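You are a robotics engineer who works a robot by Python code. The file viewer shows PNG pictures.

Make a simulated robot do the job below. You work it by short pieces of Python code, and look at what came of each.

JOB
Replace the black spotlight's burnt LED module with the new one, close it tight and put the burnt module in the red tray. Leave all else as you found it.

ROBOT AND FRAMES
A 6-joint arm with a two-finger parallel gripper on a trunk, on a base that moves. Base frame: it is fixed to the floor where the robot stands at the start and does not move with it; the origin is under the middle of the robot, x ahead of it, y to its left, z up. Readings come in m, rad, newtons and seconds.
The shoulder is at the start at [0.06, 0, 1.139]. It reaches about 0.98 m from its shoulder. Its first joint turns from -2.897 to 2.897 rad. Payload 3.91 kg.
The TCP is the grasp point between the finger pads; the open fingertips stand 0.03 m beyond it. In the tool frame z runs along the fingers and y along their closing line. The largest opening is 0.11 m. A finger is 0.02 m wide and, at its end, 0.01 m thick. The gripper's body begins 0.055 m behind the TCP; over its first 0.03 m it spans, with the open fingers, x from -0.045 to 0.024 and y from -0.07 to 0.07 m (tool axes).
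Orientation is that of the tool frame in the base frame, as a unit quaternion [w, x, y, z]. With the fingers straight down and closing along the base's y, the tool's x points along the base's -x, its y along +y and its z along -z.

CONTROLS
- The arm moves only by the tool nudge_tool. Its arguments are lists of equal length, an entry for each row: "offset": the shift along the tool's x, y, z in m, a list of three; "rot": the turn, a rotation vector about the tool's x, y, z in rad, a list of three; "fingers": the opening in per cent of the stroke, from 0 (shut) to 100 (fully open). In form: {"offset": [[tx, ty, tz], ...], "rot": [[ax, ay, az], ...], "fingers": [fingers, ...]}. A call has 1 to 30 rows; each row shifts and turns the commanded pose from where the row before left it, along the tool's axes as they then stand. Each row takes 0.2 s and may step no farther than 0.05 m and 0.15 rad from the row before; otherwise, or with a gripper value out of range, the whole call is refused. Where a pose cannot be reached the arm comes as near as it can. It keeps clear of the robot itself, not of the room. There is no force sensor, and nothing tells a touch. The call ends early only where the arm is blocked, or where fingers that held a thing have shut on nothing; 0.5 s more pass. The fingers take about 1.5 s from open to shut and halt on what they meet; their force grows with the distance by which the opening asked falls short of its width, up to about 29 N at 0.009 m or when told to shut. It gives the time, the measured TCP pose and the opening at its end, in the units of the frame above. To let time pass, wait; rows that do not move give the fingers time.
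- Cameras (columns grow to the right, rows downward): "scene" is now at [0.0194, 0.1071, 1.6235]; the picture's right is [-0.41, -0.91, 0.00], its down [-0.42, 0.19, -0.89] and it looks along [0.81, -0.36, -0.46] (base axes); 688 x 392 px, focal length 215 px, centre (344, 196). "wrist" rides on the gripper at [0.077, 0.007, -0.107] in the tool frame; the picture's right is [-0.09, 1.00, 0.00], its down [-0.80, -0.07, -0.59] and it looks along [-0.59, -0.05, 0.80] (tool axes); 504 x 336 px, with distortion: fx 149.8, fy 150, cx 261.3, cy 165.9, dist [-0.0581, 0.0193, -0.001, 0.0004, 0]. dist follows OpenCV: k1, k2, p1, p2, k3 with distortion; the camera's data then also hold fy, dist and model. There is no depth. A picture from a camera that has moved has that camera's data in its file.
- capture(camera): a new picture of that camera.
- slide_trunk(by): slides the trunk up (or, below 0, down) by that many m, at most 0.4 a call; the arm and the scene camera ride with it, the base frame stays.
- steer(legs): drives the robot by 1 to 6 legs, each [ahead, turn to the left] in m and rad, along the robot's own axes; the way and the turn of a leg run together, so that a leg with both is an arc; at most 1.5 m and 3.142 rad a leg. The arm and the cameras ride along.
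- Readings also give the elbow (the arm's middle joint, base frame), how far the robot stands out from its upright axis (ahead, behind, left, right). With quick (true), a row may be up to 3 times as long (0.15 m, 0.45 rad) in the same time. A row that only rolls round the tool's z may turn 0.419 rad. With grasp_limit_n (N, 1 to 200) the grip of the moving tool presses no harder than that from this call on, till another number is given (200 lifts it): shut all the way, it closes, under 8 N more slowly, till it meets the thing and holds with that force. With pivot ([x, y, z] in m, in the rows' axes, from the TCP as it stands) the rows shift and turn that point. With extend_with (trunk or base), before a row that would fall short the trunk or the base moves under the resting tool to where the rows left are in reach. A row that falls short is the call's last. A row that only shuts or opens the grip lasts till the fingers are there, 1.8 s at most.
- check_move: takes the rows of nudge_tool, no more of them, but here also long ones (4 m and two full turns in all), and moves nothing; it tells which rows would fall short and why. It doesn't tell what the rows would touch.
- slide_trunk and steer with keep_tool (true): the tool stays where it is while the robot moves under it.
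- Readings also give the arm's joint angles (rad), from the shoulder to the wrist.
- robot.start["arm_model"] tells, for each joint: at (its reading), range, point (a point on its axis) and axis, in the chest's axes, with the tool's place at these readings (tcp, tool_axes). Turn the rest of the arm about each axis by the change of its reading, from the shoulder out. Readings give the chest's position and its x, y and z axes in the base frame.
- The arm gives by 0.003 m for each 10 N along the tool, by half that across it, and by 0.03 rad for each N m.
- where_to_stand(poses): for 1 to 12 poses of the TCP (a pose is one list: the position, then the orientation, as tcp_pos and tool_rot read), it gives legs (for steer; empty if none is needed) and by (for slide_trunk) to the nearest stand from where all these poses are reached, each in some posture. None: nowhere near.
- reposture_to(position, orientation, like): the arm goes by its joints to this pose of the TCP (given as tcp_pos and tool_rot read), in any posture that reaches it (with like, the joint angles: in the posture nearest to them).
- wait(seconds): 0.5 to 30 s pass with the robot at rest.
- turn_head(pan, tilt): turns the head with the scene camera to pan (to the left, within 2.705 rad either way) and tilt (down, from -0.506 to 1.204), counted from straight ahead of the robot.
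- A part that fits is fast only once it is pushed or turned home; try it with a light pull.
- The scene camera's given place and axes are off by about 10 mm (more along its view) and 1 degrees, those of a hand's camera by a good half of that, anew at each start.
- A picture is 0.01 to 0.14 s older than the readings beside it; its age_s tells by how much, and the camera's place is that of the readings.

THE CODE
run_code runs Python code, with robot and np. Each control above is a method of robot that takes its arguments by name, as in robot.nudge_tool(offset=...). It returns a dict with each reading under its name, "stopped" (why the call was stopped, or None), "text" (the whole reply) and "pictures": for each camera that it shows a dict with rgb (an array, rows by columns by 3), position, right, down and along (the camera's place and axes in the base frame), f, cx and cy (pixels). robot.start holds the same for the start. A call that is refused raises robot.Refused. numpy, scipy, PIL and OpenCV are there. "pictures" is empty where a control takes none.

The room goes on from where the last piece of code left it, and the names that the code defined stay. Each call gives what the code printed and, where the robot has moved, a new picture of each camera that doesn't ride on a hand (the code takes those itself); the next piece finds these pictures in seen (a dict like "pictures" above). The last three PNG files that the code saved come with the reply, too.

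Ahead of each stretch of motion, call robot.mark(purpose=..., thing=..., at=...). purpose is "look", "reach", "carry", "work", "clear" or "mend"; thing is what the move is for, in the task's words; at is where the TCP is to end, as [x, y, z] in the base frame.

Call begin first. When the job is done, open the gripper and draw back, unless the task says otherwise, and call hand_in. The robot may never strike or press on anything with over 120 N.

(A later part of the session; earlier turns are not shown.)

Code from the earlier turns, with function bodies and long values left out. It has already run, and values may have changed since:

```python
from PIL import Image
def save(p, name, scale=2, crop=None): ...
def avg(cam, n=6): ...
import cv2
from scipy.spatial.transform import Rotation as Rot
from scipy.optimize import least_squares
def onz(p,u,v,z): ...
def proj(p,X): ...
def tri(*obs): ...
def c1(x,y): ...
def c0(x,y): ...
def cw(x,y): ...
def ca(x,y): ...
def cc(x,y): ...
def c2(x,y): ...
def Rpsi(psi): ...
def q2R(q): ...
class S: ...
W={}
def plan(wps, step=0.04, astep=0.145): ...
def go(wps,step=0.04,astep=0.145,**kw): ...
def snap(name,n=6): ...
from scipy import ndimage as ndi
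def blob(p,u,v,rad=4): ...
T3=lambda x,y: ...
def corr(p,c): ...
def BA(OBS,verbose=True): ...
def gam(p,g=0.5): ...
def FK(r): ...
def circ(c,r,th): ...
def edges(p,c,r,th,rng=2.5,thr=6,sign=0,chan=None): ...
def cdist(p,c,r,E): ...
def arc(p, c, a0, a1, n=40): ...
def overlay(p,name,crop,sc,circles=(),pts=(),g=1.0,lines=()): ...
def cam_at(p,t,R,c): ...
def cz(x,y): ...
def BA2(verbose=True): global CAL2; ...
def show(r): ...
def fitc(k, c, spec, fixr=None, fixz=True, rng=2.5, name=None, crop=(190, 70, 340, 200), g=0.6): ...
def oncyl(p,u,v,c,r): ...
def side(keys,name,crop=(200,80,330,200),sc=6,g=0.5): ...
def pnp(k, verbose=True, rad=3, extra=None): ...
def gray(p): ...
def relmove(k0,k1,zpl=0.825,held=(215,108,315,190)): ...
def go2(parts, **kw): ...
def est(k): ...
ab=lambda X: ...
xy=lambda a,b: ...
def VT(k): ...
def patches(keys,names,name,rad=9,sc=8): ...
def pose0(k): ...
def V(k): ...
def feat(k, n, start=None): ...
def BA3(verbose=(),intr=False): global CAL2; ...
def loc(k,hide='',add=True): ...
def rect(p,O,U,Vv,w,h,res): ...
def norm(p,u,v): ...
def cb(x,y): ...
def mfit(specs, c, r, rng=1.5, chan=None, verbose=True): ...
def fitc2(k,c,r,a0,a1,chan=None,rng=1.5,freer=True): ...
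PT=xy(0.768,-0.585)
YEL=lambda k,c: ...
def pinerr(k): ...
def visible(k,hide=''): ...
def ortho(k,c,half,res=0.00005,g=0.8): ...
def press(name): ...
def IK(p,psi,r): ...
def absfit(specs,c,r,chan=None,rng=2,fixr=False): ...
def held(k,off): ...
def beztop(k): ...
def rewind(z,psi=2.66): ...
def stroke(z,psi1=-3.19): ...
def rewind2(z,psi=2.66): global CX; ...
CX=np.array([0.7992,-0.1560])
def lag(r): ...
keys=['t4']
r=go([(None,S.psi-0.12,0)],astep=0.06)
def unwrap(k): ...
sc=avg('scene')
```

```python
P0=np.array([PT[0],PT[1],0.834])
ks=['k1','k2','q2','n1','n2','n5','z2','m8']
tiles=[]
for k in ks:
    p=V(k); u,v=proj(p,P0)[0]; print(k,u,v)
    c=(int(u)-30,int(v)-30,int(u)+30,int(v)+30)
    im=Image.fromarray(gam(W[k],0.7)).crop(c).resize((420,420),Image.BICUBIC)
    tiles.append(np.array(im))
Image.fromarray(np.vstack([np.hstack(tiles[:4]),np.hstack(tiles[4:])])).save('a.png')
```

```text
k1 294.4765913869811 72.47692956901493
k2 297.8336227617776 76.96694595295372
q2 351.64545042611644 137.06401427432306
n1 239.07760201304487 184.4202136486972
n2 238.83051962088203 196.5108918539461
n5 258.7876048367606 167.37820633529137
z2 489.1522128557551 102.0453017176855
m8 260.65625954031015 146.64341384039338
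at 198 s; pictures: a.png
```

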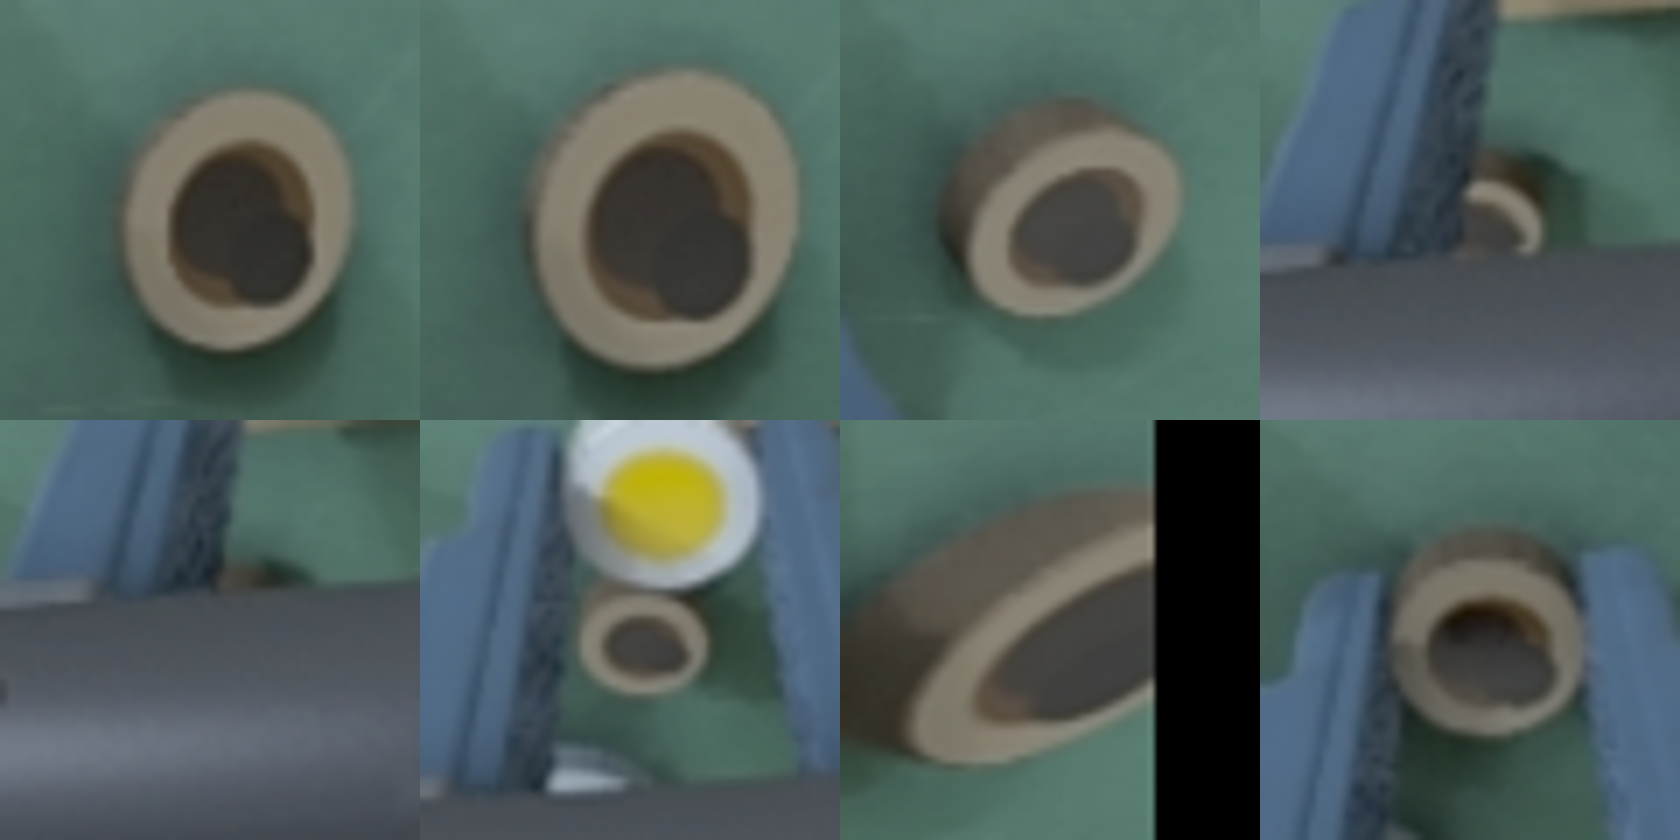

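```python
pts={'k1':[(245,90),(352,200),(228,350),(126,240),(165,130),(320,120),(320,290),(155,320)],
     'k2':[(685-420,70),(798-420,200),(655-420,369),(537-420,240),(590-420,115),(770-420,110),(760-420,300),(570-420,330)],
     'q2':[(1110-840,128),(1182-840,190),(1040-840,316),(968-840,250),(1020-840,168),(1140-840,272),(985-840,298),(1160-840,145)],
     'n5':[(640-420,595-420),(707-420,645-420),(650-420,694-420),(580-420,645-420)],
     'z2':[(1150-840,523-420),(908-840,725-420),(960-840,762-420),(1020-840,600-420),(1100-840,722-420)]}
ob={}
for k in pts:
    u,v=proj(V(k),P0)[0]; o=np.array([int(u)-30,int(v)-30])
    ob[k]=np.array(pts[k])/7-.5+o
def ring(a,r=0.014):
    Rm=Rot.from_rotvec([a[3],a[4],0]).as_matrix(); th=np.linspace(0,2*np.pi,721)
    return a[:3]+(np.stack([np.cos(th),np.sin(th),0*th],1)*r)@Rm.T
def res(a):
    out=[]
    for k in ob:
        q=proj(V(k),ring(a)); out+= [np.min(np.linalg.norm(q-o,axis=1))*(0.3 if k=='z2' else 1) for o in ob[k]]
    return np.array(out)
s=least_squares(res,np.r_[P0,0.01,0.2],x_scale=[.001,.001,.001,.1,.1],diff_step=1e-4)
nrm=Rot.from_rotvec([s.x[3],s.x[4],0]).apply([0,0,1])
print(s.x,np.std(s.fun),nrm,ab(nrm),np.degrees(np.arccos(nrm[2])),'az',np.arctan2(nrm[1],nrm[0]))
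BM=s.x[:3]-nrm*0.005; print('centre',BM,ab(BM))
save(W['a3'],'a.png',3); save(W['w2'],'b.png',3); save(sc,'c.png',10,(255,195,325,255))
```

```text
[ 0.9488 -0.1909  0.8359  0.0224  0.0472] 0.29338572727698725 [ 0.0472 -0.0224  0.9986] [ 0.0326 -0.0408] 2.994359379742116 az -0.44372281898627985
centre [ 0.9485 -0.1908  0.8309] [ 0.7699 -0.5859]
at 198 s; pictures: a.png, b.png, c.png
```

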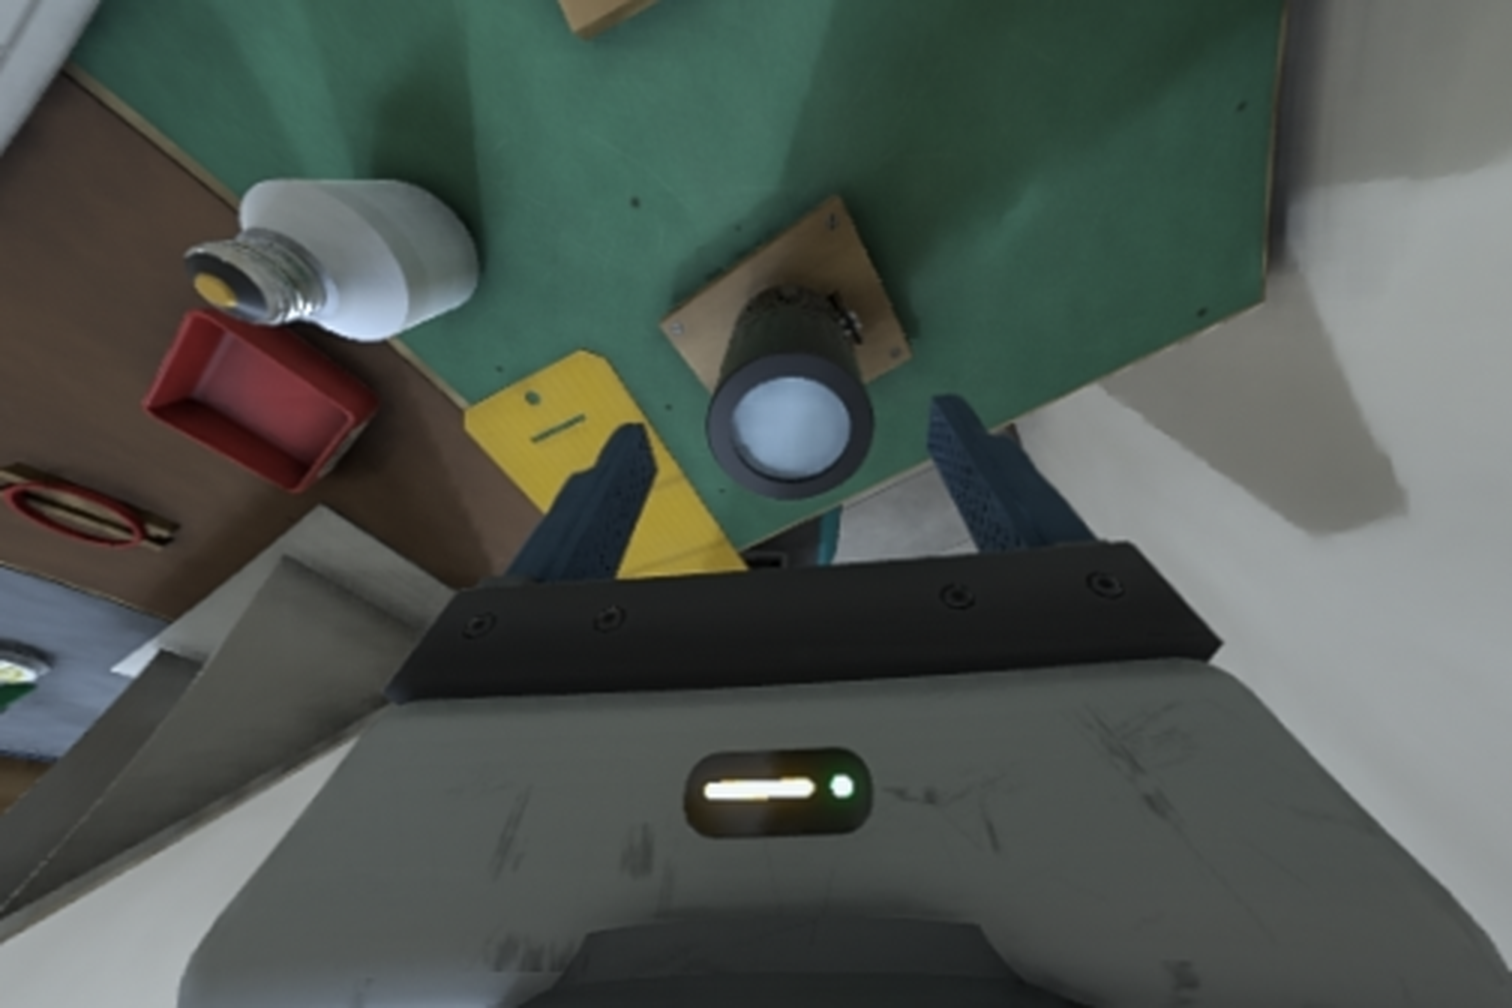

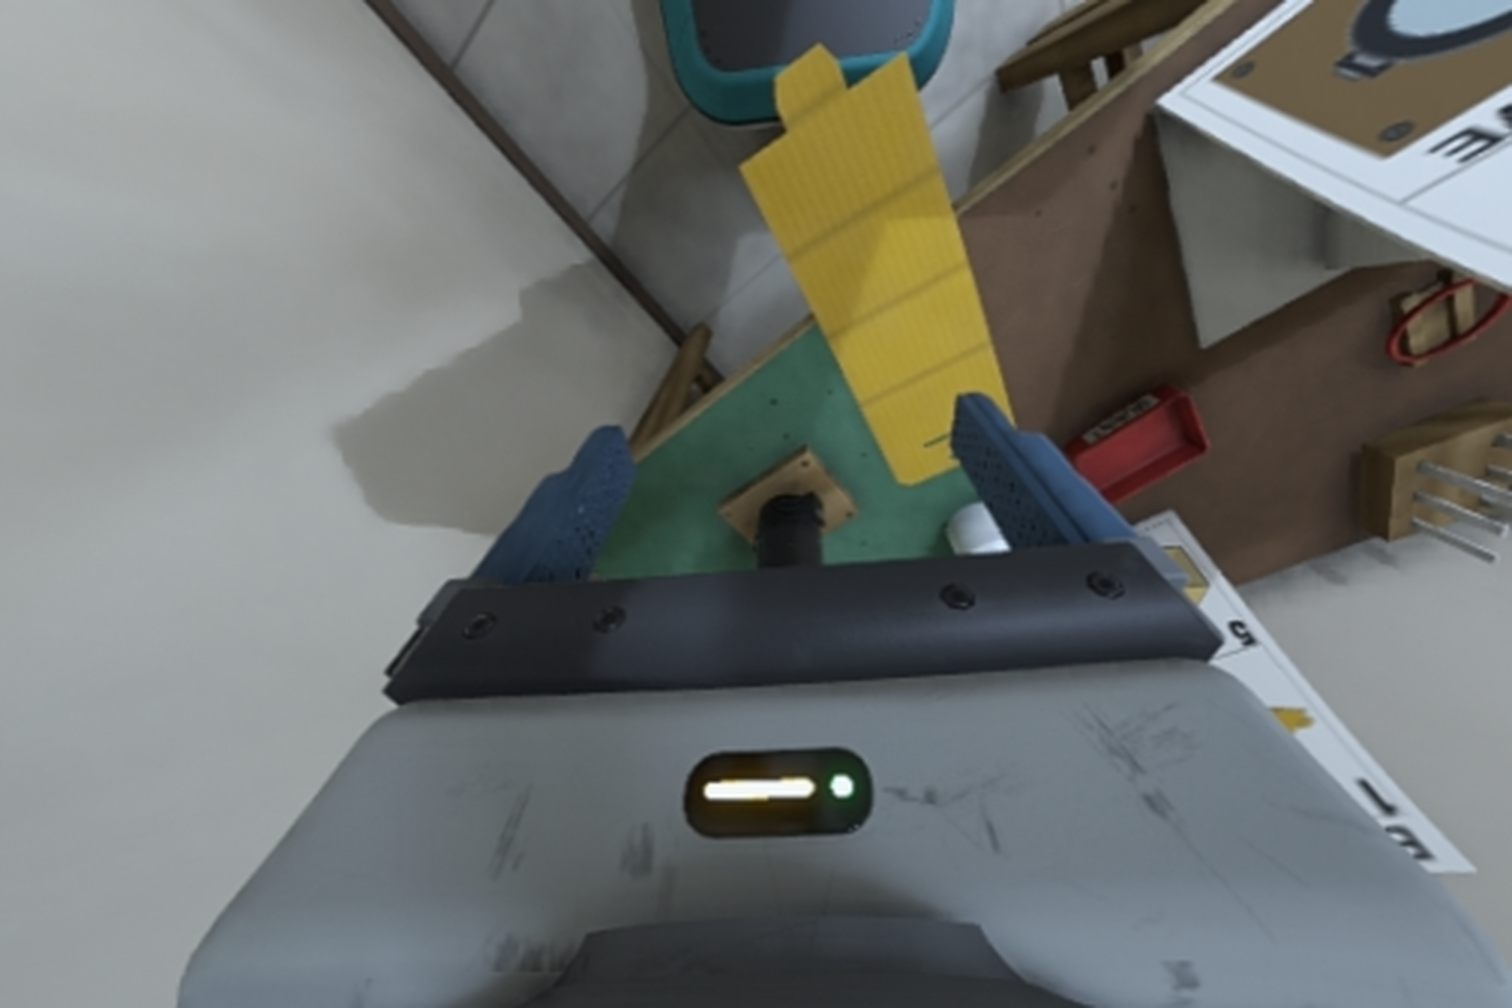

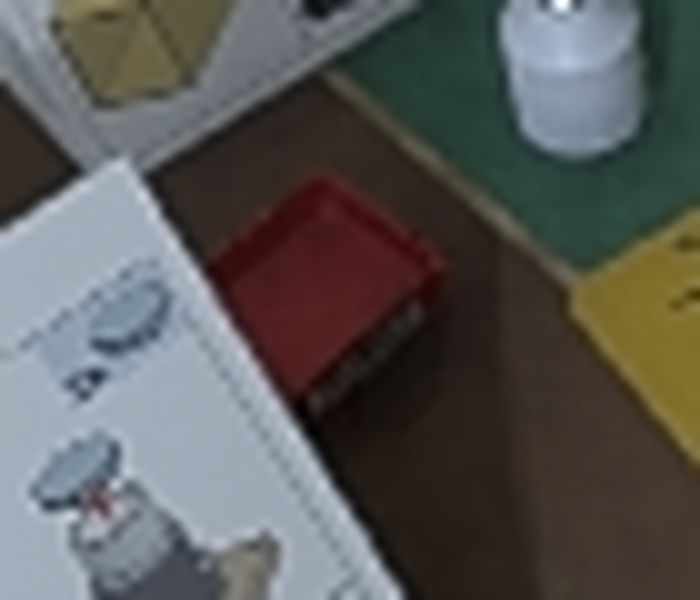

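```python
a3=V('a3'); w2=V('w2')
scp=lambda x,y:(255+x/10-.5,195+y/10-.5)
NL=tri((a3,*cw(298,490)),(w2,*cw(1187,388))); print('near-left',NL)
FL=tri((a3,*cw(142,405)),(w2,*cw(1211,448))); print('far-left',FL)
FR=tri((a3,*cw(192,308)),(sc,*scp(325,170))); print('far-right',FR)
NR=tri((a3,*cw(358,415)),(sc,*scp(448,265))); print('near-right',NR)
for z in (0.845,0.85,0.855,0.86):
    C=[onz(a3,*cw(*q),z) for q in [(298,490),(142,405),(192,308),(358,415)]]
    print(z,[np.round(c[:2],3).tolist() for c in C],np.mean(C,0),[round(float(np.linalg.norm(C[i]-C[(i+1)%4])),3) for i in range(4)])
    print('  scene',onz(sc,*scp(325,170),z),onz(sc,*scp(448,265),z))
print('placard foot',tri((a3,*cw(320,506)),(w2,*cw(1203,349))))
print('bulbpack left-bottom',onz(w2,*cw(1172,510),0.82),'top-left',tri((w2,*cw(1476,870)),(sc,570/2.5-.5,376/2.5-.5)))
print('bulb top',tri((a3,*cw(212,290)),(sc,778/2.5-.5,477/2.5-.5)))
save(W['a2'],'a.png',3); save(W['a3'],'b.png',10,(30,85,150,185)); save(W['t3'],'c.png',3)
print(S.last['joints'] if 'joints' in S.last else S.last.keys())
```

```text
near-left (array([0.7391, 0.1961, 0.8399]), [array([-0.4,  0.1]), array([-0.2, -0.1])])
far-left (array([0.8066, 0.2378, 0.8397]), [array([-0.3,  0. ]), array([-0.1, -0.1])])
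far-right (array([0.8511, 0.1533, 0.8387]), [array([5. , 1.5]), array([-0.7, -0.7])])
near-right (array([0.7841, 0.1144, 0.8351]), [array([2.4, 0.6]), array([-0.7, -0.5])])
0.845 [[0.742, 0.188], [0.808, 0.229], [0.854, 0.151], [0.789, 0.107]] [0.7985 0.1685 0.845 ] [0.078, 0.091, 0.078, 0.094]
  scene [0.841  0.1508 0.845 ] [0.7734 0.1123 0.845 ]
0.85 [[0.745, 0.181], [0.81, 0.22], [0.855, 0.144], [0.791, 0.102]] [0.8001 0.1616 0.85  ] [0.076, 0.089, 0.077, 0.092]
  scene [0.8368 0.1506 0.85  ] [0.7698 0.1124 0.85  ]
0.855 [[0.748, 0.173], [0.811, 0.212], [0.855, 0.137], [0.793, 0.096]] [0.8018 0.1547 0.855 ] [0.074, 0.087, 0.075, 0.09]
  scene [0.8327 0.1504 0.855 ] [0.7661 0.1124 0.855 ]
0.86 [[0.75, 0.166], [0.812, 0.204], [0.856, 0.131], [0.795, 0.09]] [0.8034 0.1478 0.86  ] [0.073, 0.085, 0.073, 0.088]
  scene [0.8286 0.1502 0.86  ] [0.7624 0.1125 0.86  ]
placard foot (array([0.7147, 0.2127, 0.8243]), [array([-0.,  0.]), array([-0., -0.])])
bulbpack left-bottom [0.8968 0.2428 0.82  ] top-left (array([1.0269, 0.2973, 1.0828]), [array([ 0., -2.]), array([ 0.2, -1. ])])
bulb top (array([0.8627, 0.0349, 0.9192]), [array([9.1, 3.1]), array([-0.9, -0.9])])
dict_keys(['stopped', 'text', 'time', 'tcp_pos', 'tool_rot', 'opening', 'joint angles', 'elbow', "joints allow a turn about the tool's z of", 'trunk travel left (down, up)', 'robot x, y, heading', 'stands out', 'chest position', 'chest axes', 'head pan, tilt', 'pictures'])
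at 198 s; pictures: a.png, b.png, c.png
```

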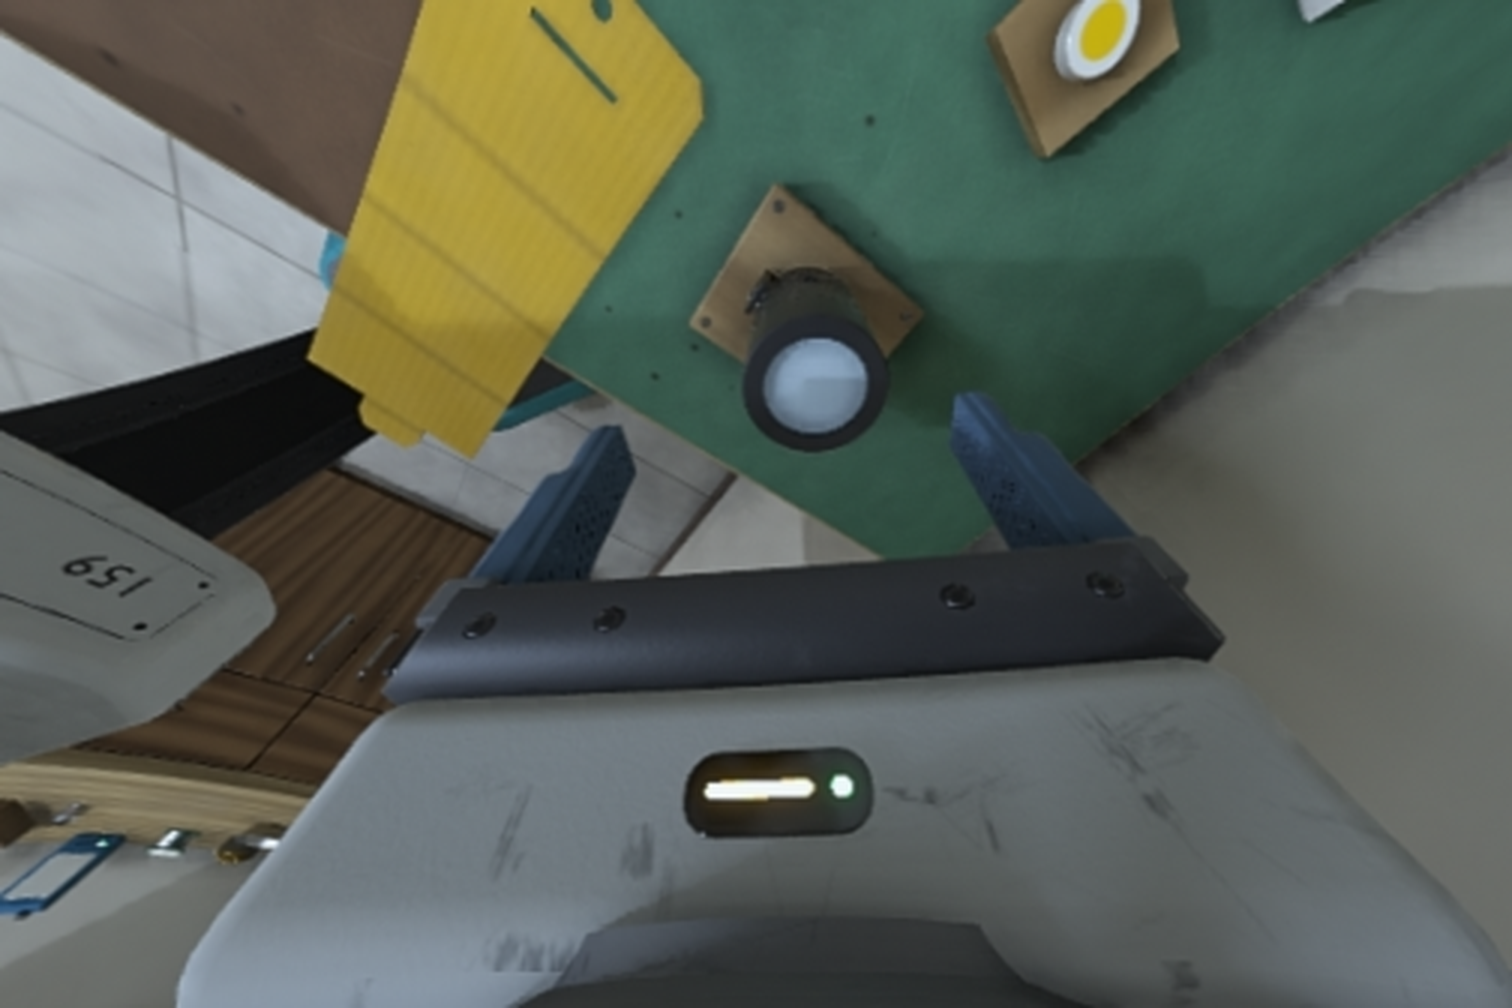

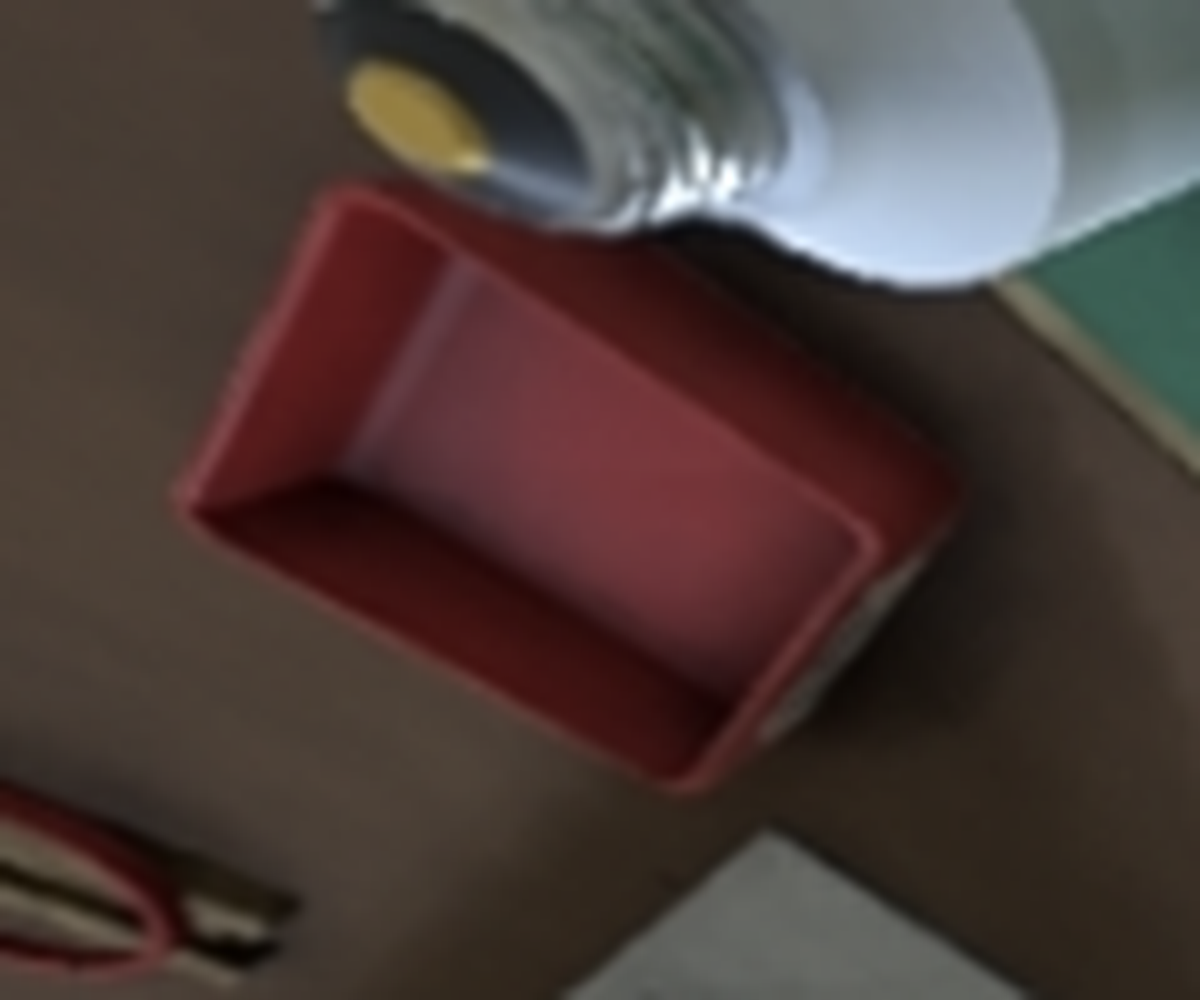

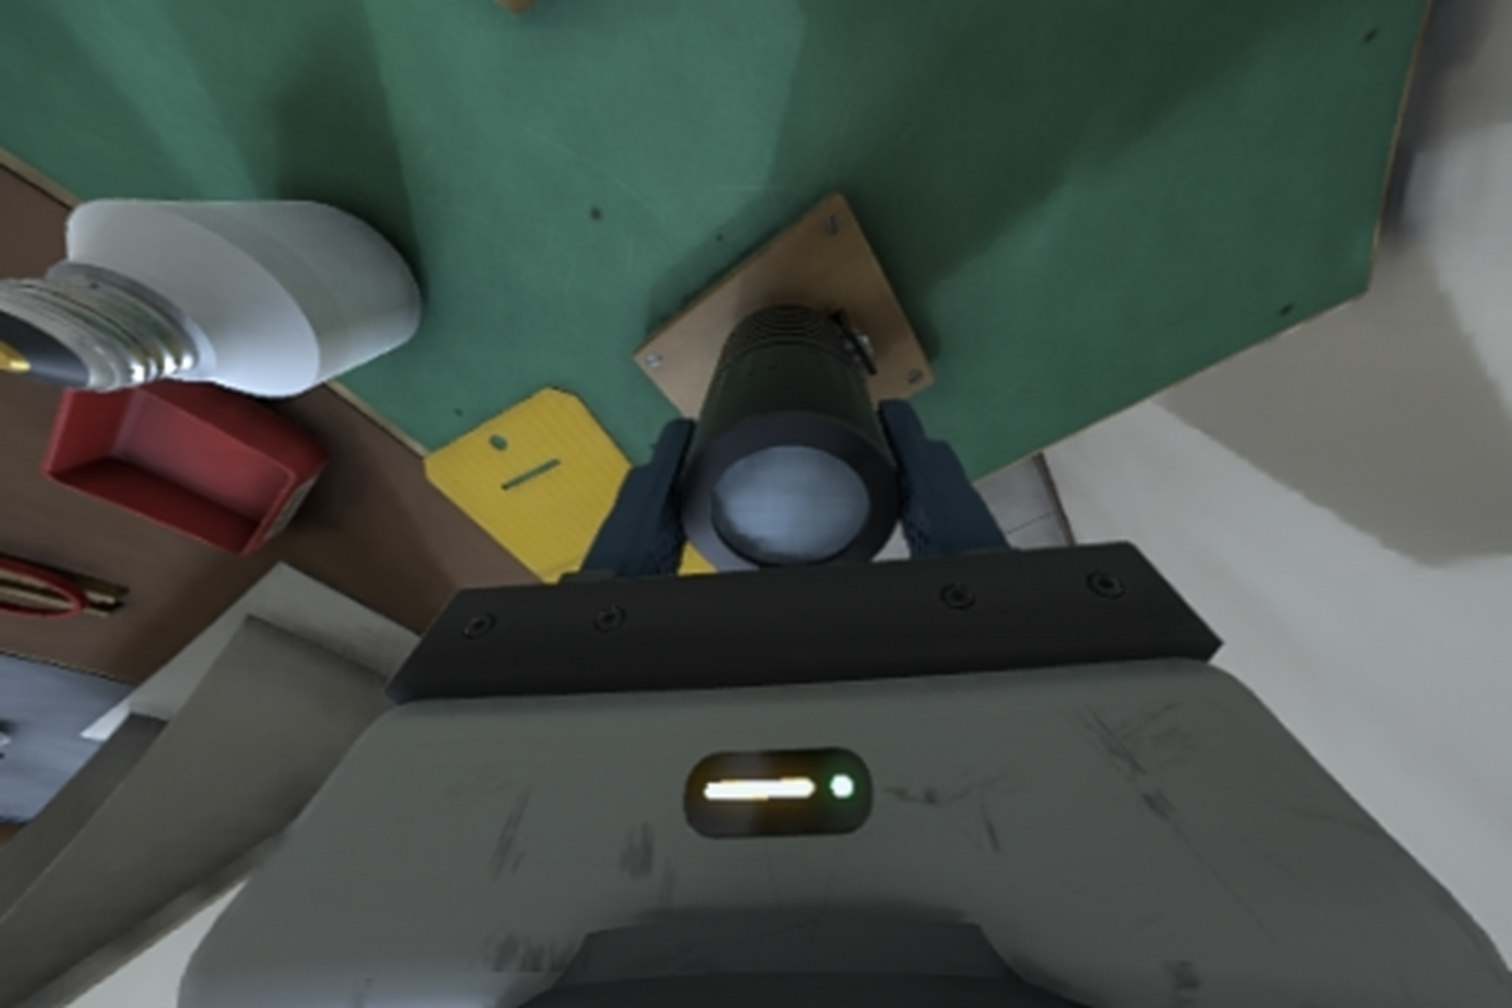

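```python
TR=np.array([0.7965,0.176])
robot.mark(purpose='clear',thing='black spotlight',at=[0.800,-0.156,0.995])
go([(None,None,66),((0.8,-0.156,0.995),None,66)])
snap('c1')
robot.mark(purpose='reach',thing='burnt LED module',at=[0.947,-0.191,0.855])
go([((0.85,-0.168,0.995),-1.03,44),((0.915,-0.184,0.965),-1.10,44),((0.944,-0.190,0.92),-1.12,44),((0.947,-0.191,0.885),-1.12,44)])
snap('c2'); p=loc('c2')
save(W['c1'],'a.png',3); save(W['c2'],'b.png',3)
fitc('c2',[0.9488,-0.1909,0.836],[(0.014,0,360)],fixr=True,name='c.png',crop=(215,90,305,170))
print(robot.start['arm_model']); print({k:v for k,v in S.last.items() if k not in('pictures','text')})
```

```text
t 199.5 cmd [ 0.8   -0.156  0.995] fk [ 0.801  -0.1553  0.9979] err mm [1.  0.7 2.9] read err [2.1 1.2 0.5] rot err [ 0.0008 -0.0021 -0.0023] psi -0.970 open 0.0722 j [0.148, 0.637, 0.0, 1.726, 0.002, 0.777, 0.712] stop None
t 201.4 cmd [ 0.947 -0.191  0.885] fk [ 0.9469 -0.1887  0.8876] err mm [-0.1  2.3  2.6] read err [-0.3  3.6  1. ] rot err [-0.0019 -0.0001  0.0012] psi -1.120 open 0.0482 j [0.14, 1.141, 0.0, 1.038, -0.002, 0.962, 0.869] stop None
c2 tcp [ 0.9471 -0.1877  0.886 ] t-cmd mm [0.1 3.3 1. ] rot err [-0.0002 -0.0004  0.0014] dp [ 0.5 -0.1 -0.2 -0.  -0.1  0. ] {'s3': 0.05}
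fit [ 0.9482 -0.1917  0.836 ] r [0.014] in tool mm [-4.04 -0.79 49.96] rms 0.11 [72]
{'at': [0.1857, 0.10367, 0.0, 2.30331, 0.0, 0.73478, -0.1857], 'range': [[-2.86234, 2.86234], [-1.46608, 2.05949], [0.0, 0.0], [0.03491, 2.56563], [-2.86234, 2.86234], [-2.00713, 2.00713], [-3.00197, 3.00197]], 'point': [[0.0599, 0.0, -0.1598], [0.0599, 0.0, 0.0002], [0.0721, -0.0023, 0.1195], [0.1375, -0.0146, 0.3941], [0.2431, -0.0344, 0.3316], [0.4089, -0.0656, 0.1449], [0.4089, -0.0656, 0.0749]], 'axis': [[0.0001, 0.0, -1.0], [0.1846, 0.9828, 0.0], [0.0, 0.0, 0.0], [0.1846, 0.9828, 0.0], [0.6589, -0.1238, -0.742], [0.1846, 0.9828, 0.0], [0.0, 0.0, -1.0]], 'slides': [False, False, False, False, False, False, False], 'tcp': [0.4089, -0.0656, -0.0601], 'tool_axes': [[-1.0, 0.0, 0.0], [0.0, 1.0, 0.0], [0.0, 0.0, -1.0]]}
{'stopped': None, 'time': 201.4, 'tcp_pos': [0.9467, -0.1874, 0.886], 'tool_rot': [-0.001, 0.53, 0.848, -0.001], 'opening': 0.0482, 'joint angles': [0.14, 1.141, 0.0, 1.038, -0.002, 0.962, 0.869], 'elbow': [0.6305, -0.1075, 1.2707], "joints allow a turn about the tool's z of": [2.094, -3.84], 'trunk travel left (down, up)': [-0.564, 0.046], 'robot x, y, heading': [0.2067, -0.0036, -0.109], 'stands out': [0.818, 0.26, 0.263, 0.263], 'chest position': [0.2047, -0.0067, 1.1406], 'chest axes': [[0.9939, -0.1107, -0.0002], [0.1107, 0.9939, -0.0001], [0.0002, 0.0001, 1.0]], 'head pan, tilt': [-0.251, 0.85]}
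at 201 s; pictures: scene, a.png, b.png, c.png
```

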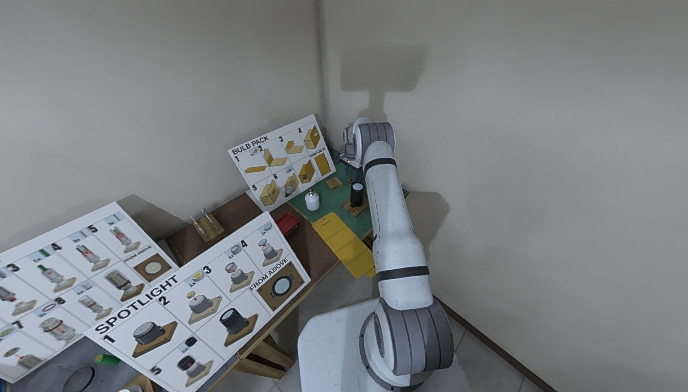

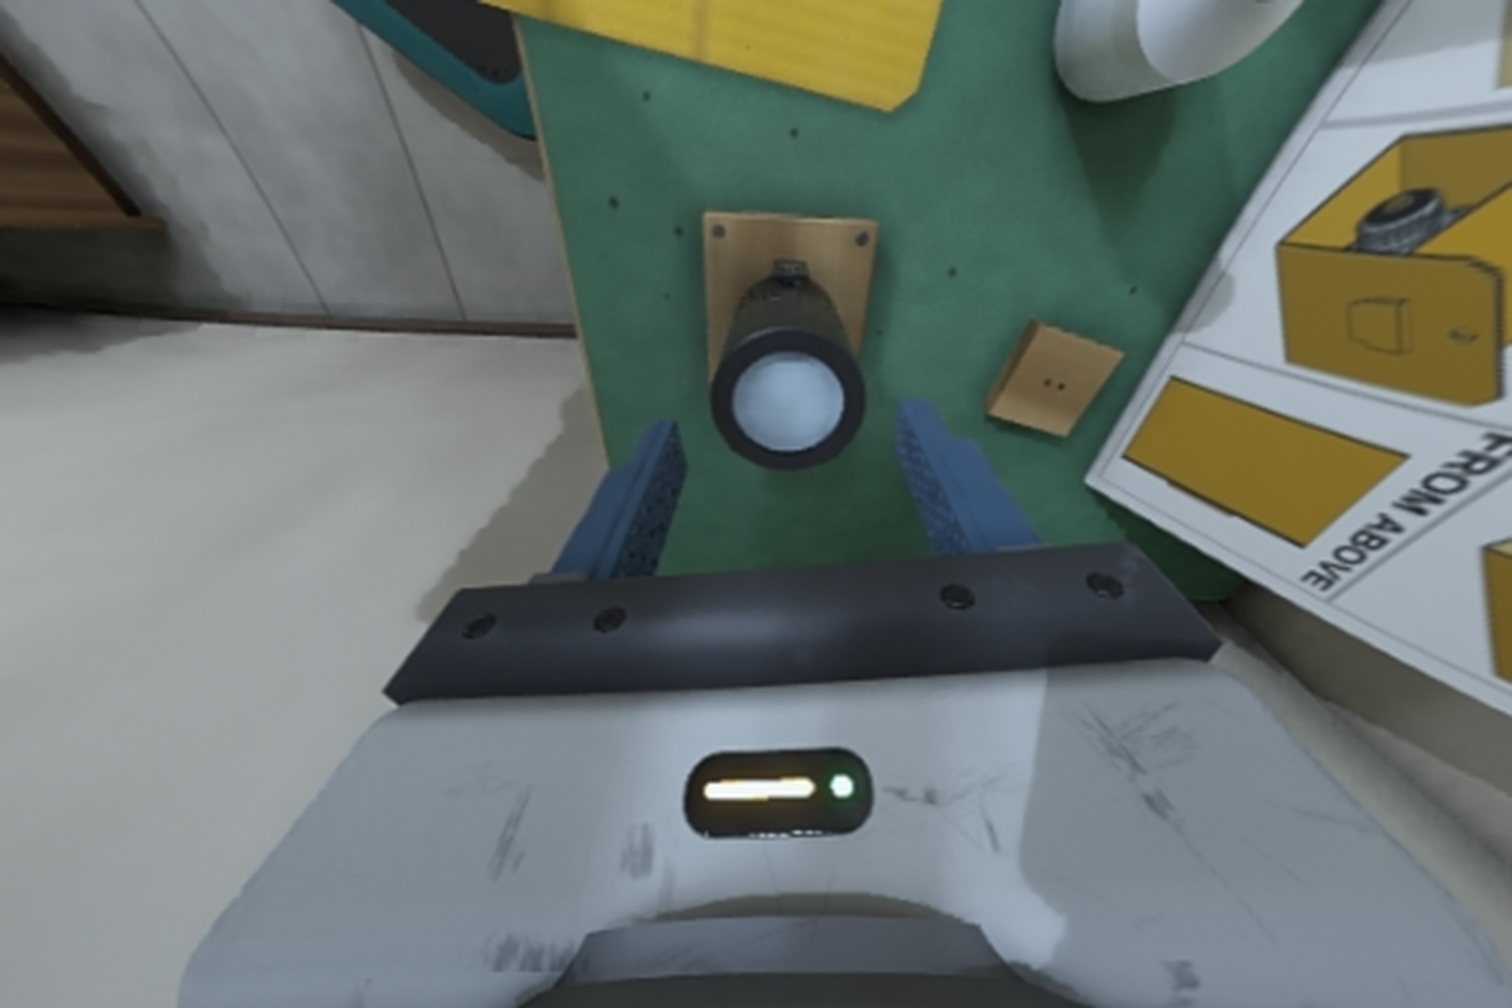

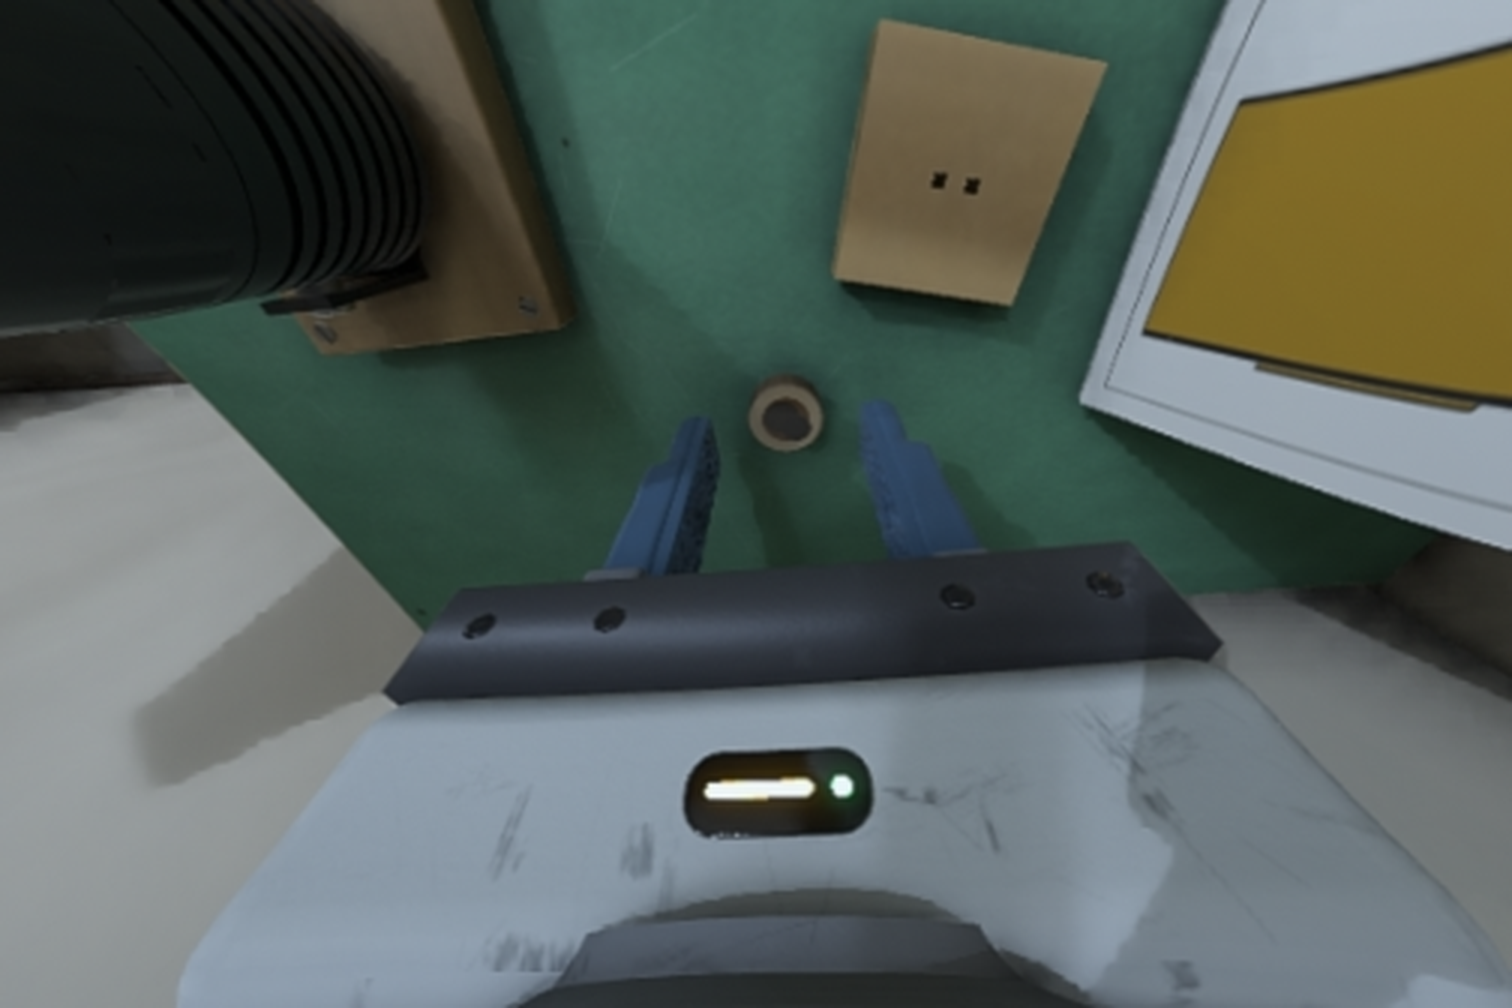

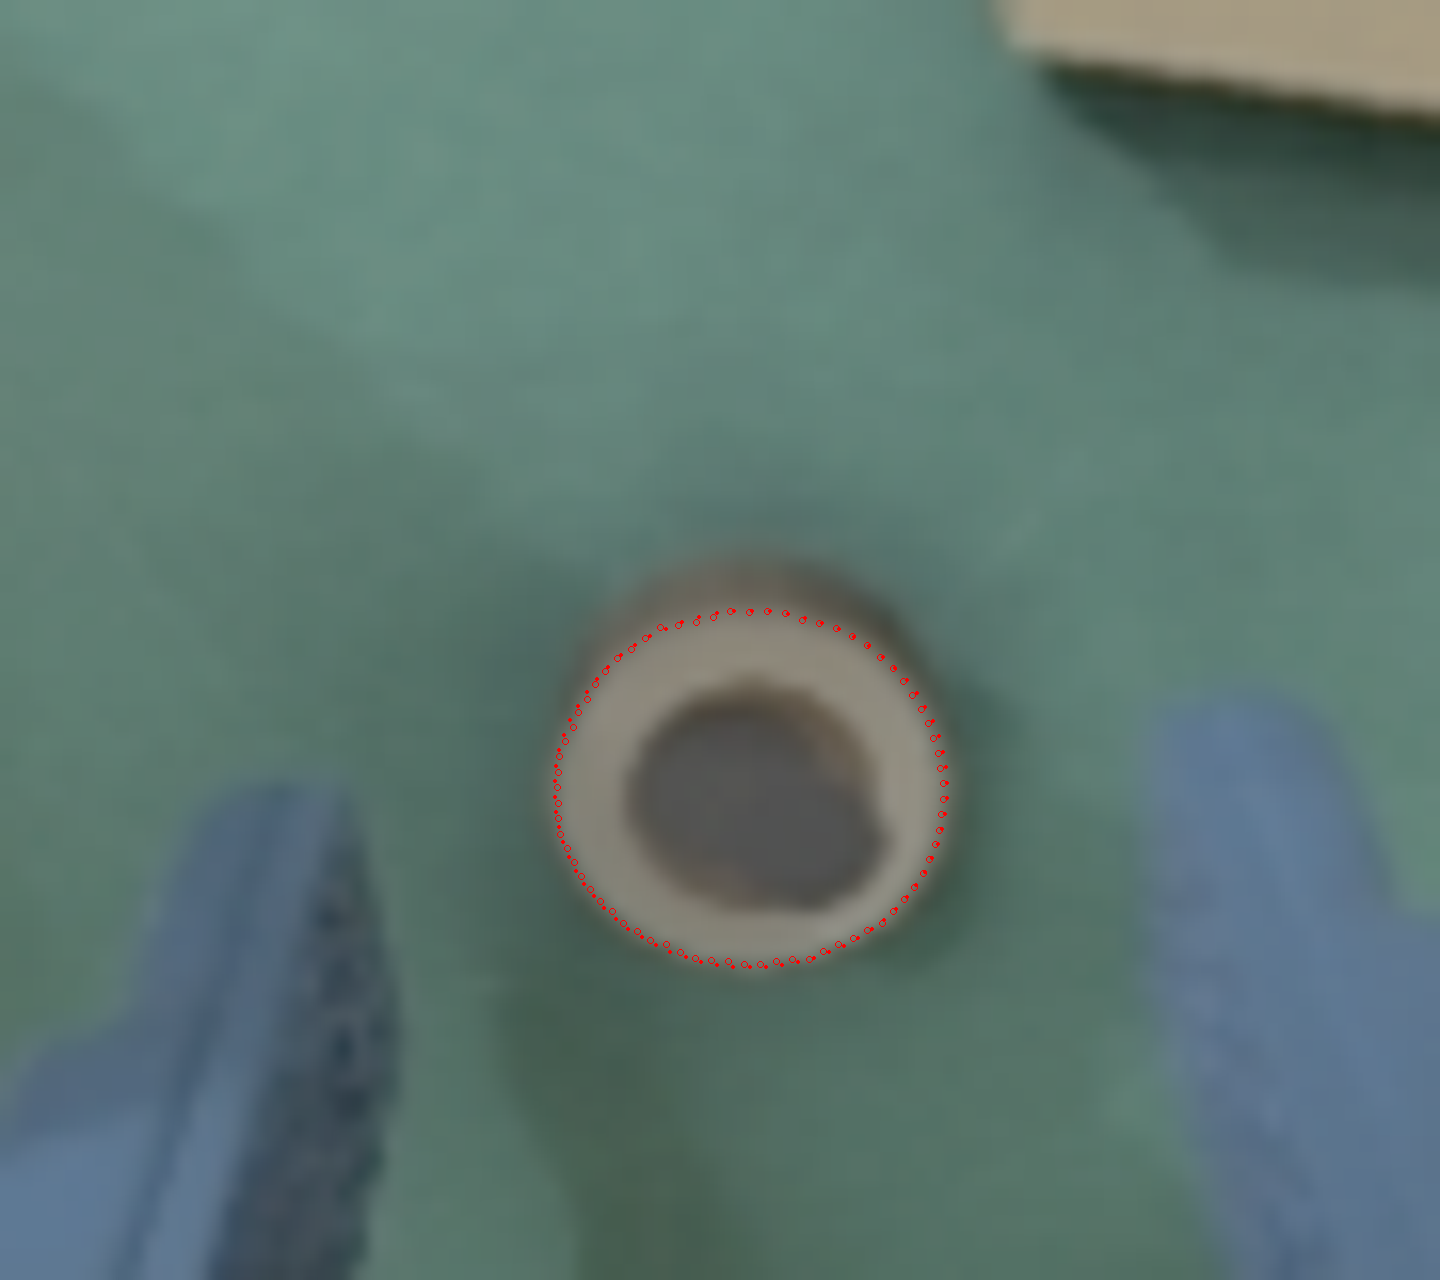

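```python
go([((0.948,-0.1946,0.8538),-1.12,44,0.02),(None,None,0)],grasp_limit_n=15)
snap('c3'); save(W['c3'],'a.png',3)
# forearm clearance at the tray
am=robot.start['arm_model']
def chain(q,r):
    P=[np.array(x) for x in am['point']]+[np.array(am['tcp'])]; Ax=[np.array(x) for x in am['axis']]; Rt=np.array(am['tool_axes']).T
    for i in range(7):
        if np.linalg.norm(Ax[i])<.5: continue
        Ri=Rot.from_rotvec(Ax[i]/np.linalg.norm(Ax[i])*(q[i]-am['at'][i])).as_matrix()
        for j in range(i+1,8): P[j]=P[i]+Ri@(P[j]-P[i])
        for j in range(i+1,7): Ax[j]=Ri@Ax[j]
        Rt=Ri@Rt
    C=np.array(r['chest axes']).T; o=np.array(r['chest position'])
    return [o+C@x for x in P],C@Rt
def ik(pos,psi):
    q0=np.array(S.last['joint angles'])
    def rs(q):
        P,Rt=chain(q,S.last); return np.r_[P[-1]-pos,0.2*Rot.from_matrix(Rt@Rpsi(psi).T).as_rotvec(),q[2]]
    return least_squares(rs,q0).x
corner=np.array([0.669,0.194,1.084])
for pos in ([0.7965,0.176,0.857],[0.803,0.17,0.857]):
    q=ik(np.array(pos),-2.0); P,_=chain(q,S.last)
    d=P[4]-P[5]; d/=np.linalg.norm(d); w=corner-P[5]
    print(q,P[3],P[4],P[5],'forearm dist',np.linalg.norm(w-d*(w@d)),'at',w@d)
print(proj(sc,corner)*2.5)
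```

```text
t 203.5 cmd [ 0.948  -0.1946  0.8538] fk [ 0.9478 -0.1941  0.8568] err mm [-0.2  0.5  3. ] read err [0.5 0.5 1.9] rot err [-0.001   0.0028 -0.0007] psi -1.120 open 0.0266 j [0.147, 1.201, 0.0, 1.002, -0.002, 0.941, 0.864] stop None
[-0.4529  0.9076  0.      1.6812 -0.      0.5527  2.342 ] [0.5831 0.1001 1.3571] [0.672  0.1317 1.2762] [0.7965 0.176  1.062 ] forearm dist 0.10431052300799527 at 0.07863532785672159
[-0.4391  0.914   0.      1.6654 -0.      0.5622  2.3282] [0.586  0.0961 1.3549] [0.676  0.1268 1.2749] [0.803 0.17  1.062] forearm dist 0.11077488894427456 at 0.08212702586626648
[[668.3565 525.2768]]
at 204 s; pictures: scene, a.png
```

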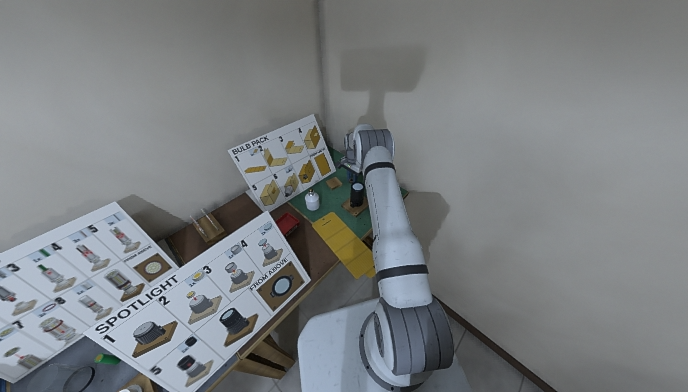

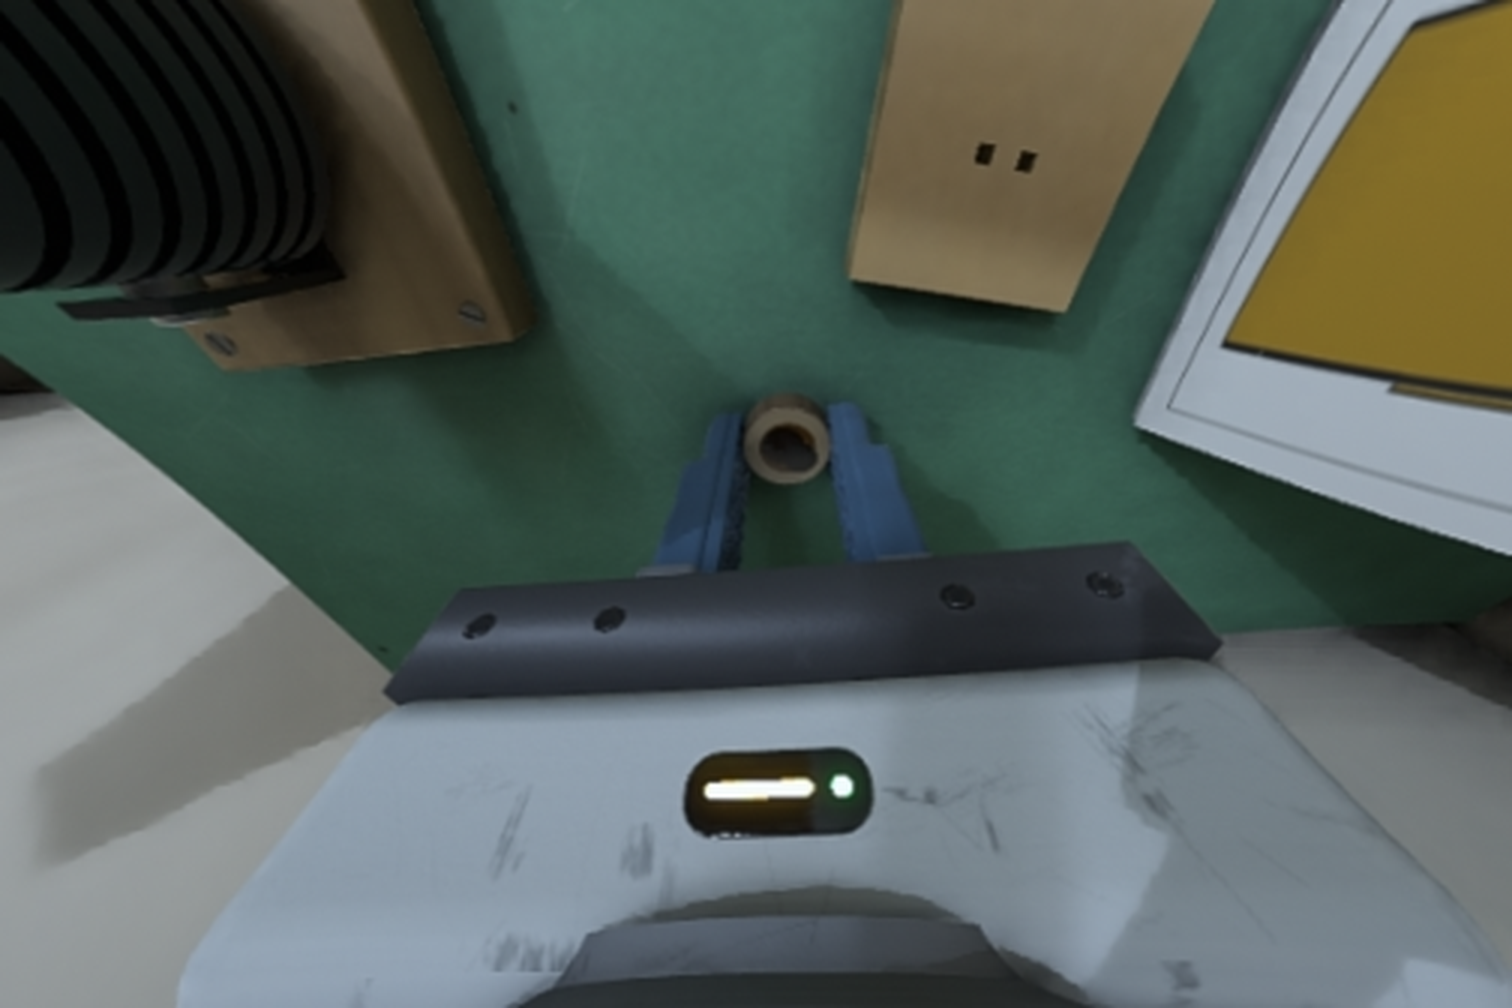

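```python
robot.mark(purpose='carry',thing='burnt LED module to the red tray',at=[0.798,0.173,0.858])
wps=[((0.947,-0.19,0.895),-1.12,0),((0.928,-0.135,0.965),-1.25,0),((0.888,-0.04,1.005),-1.5,0),((0.84,0.075,1.005),-1.78,0),((0.808,0.148,0.975),-1.9,0),((0.799,0.171,0.925),-1.9,0,0.03)]
rows,_,_,_=plan(wps); print(robot.check_move(**rows)['text'][:400])
go(wps)
snap('d1'); save(W['d1'],'a.png',3); sc2=avg('scene'); save(sc2,'b.png',6,(200,110,400,290))
```

```text
every row is in reach
t 207.4 cmd [0.799 0.171 0.925] fk [0.8026 0.173  0.9283] err mm [3.6 2.  3.3] read err [3.6 2.1 1.5] rot err [-0.0014  0.0009  0.0036] psi -1.900 open 0.0266 j [-0.445, 0.782, 0.0, 1.682, -0.002, 0.679, 2.232] stop None
at 207 s; pictures: scene, a.png, b.png
```

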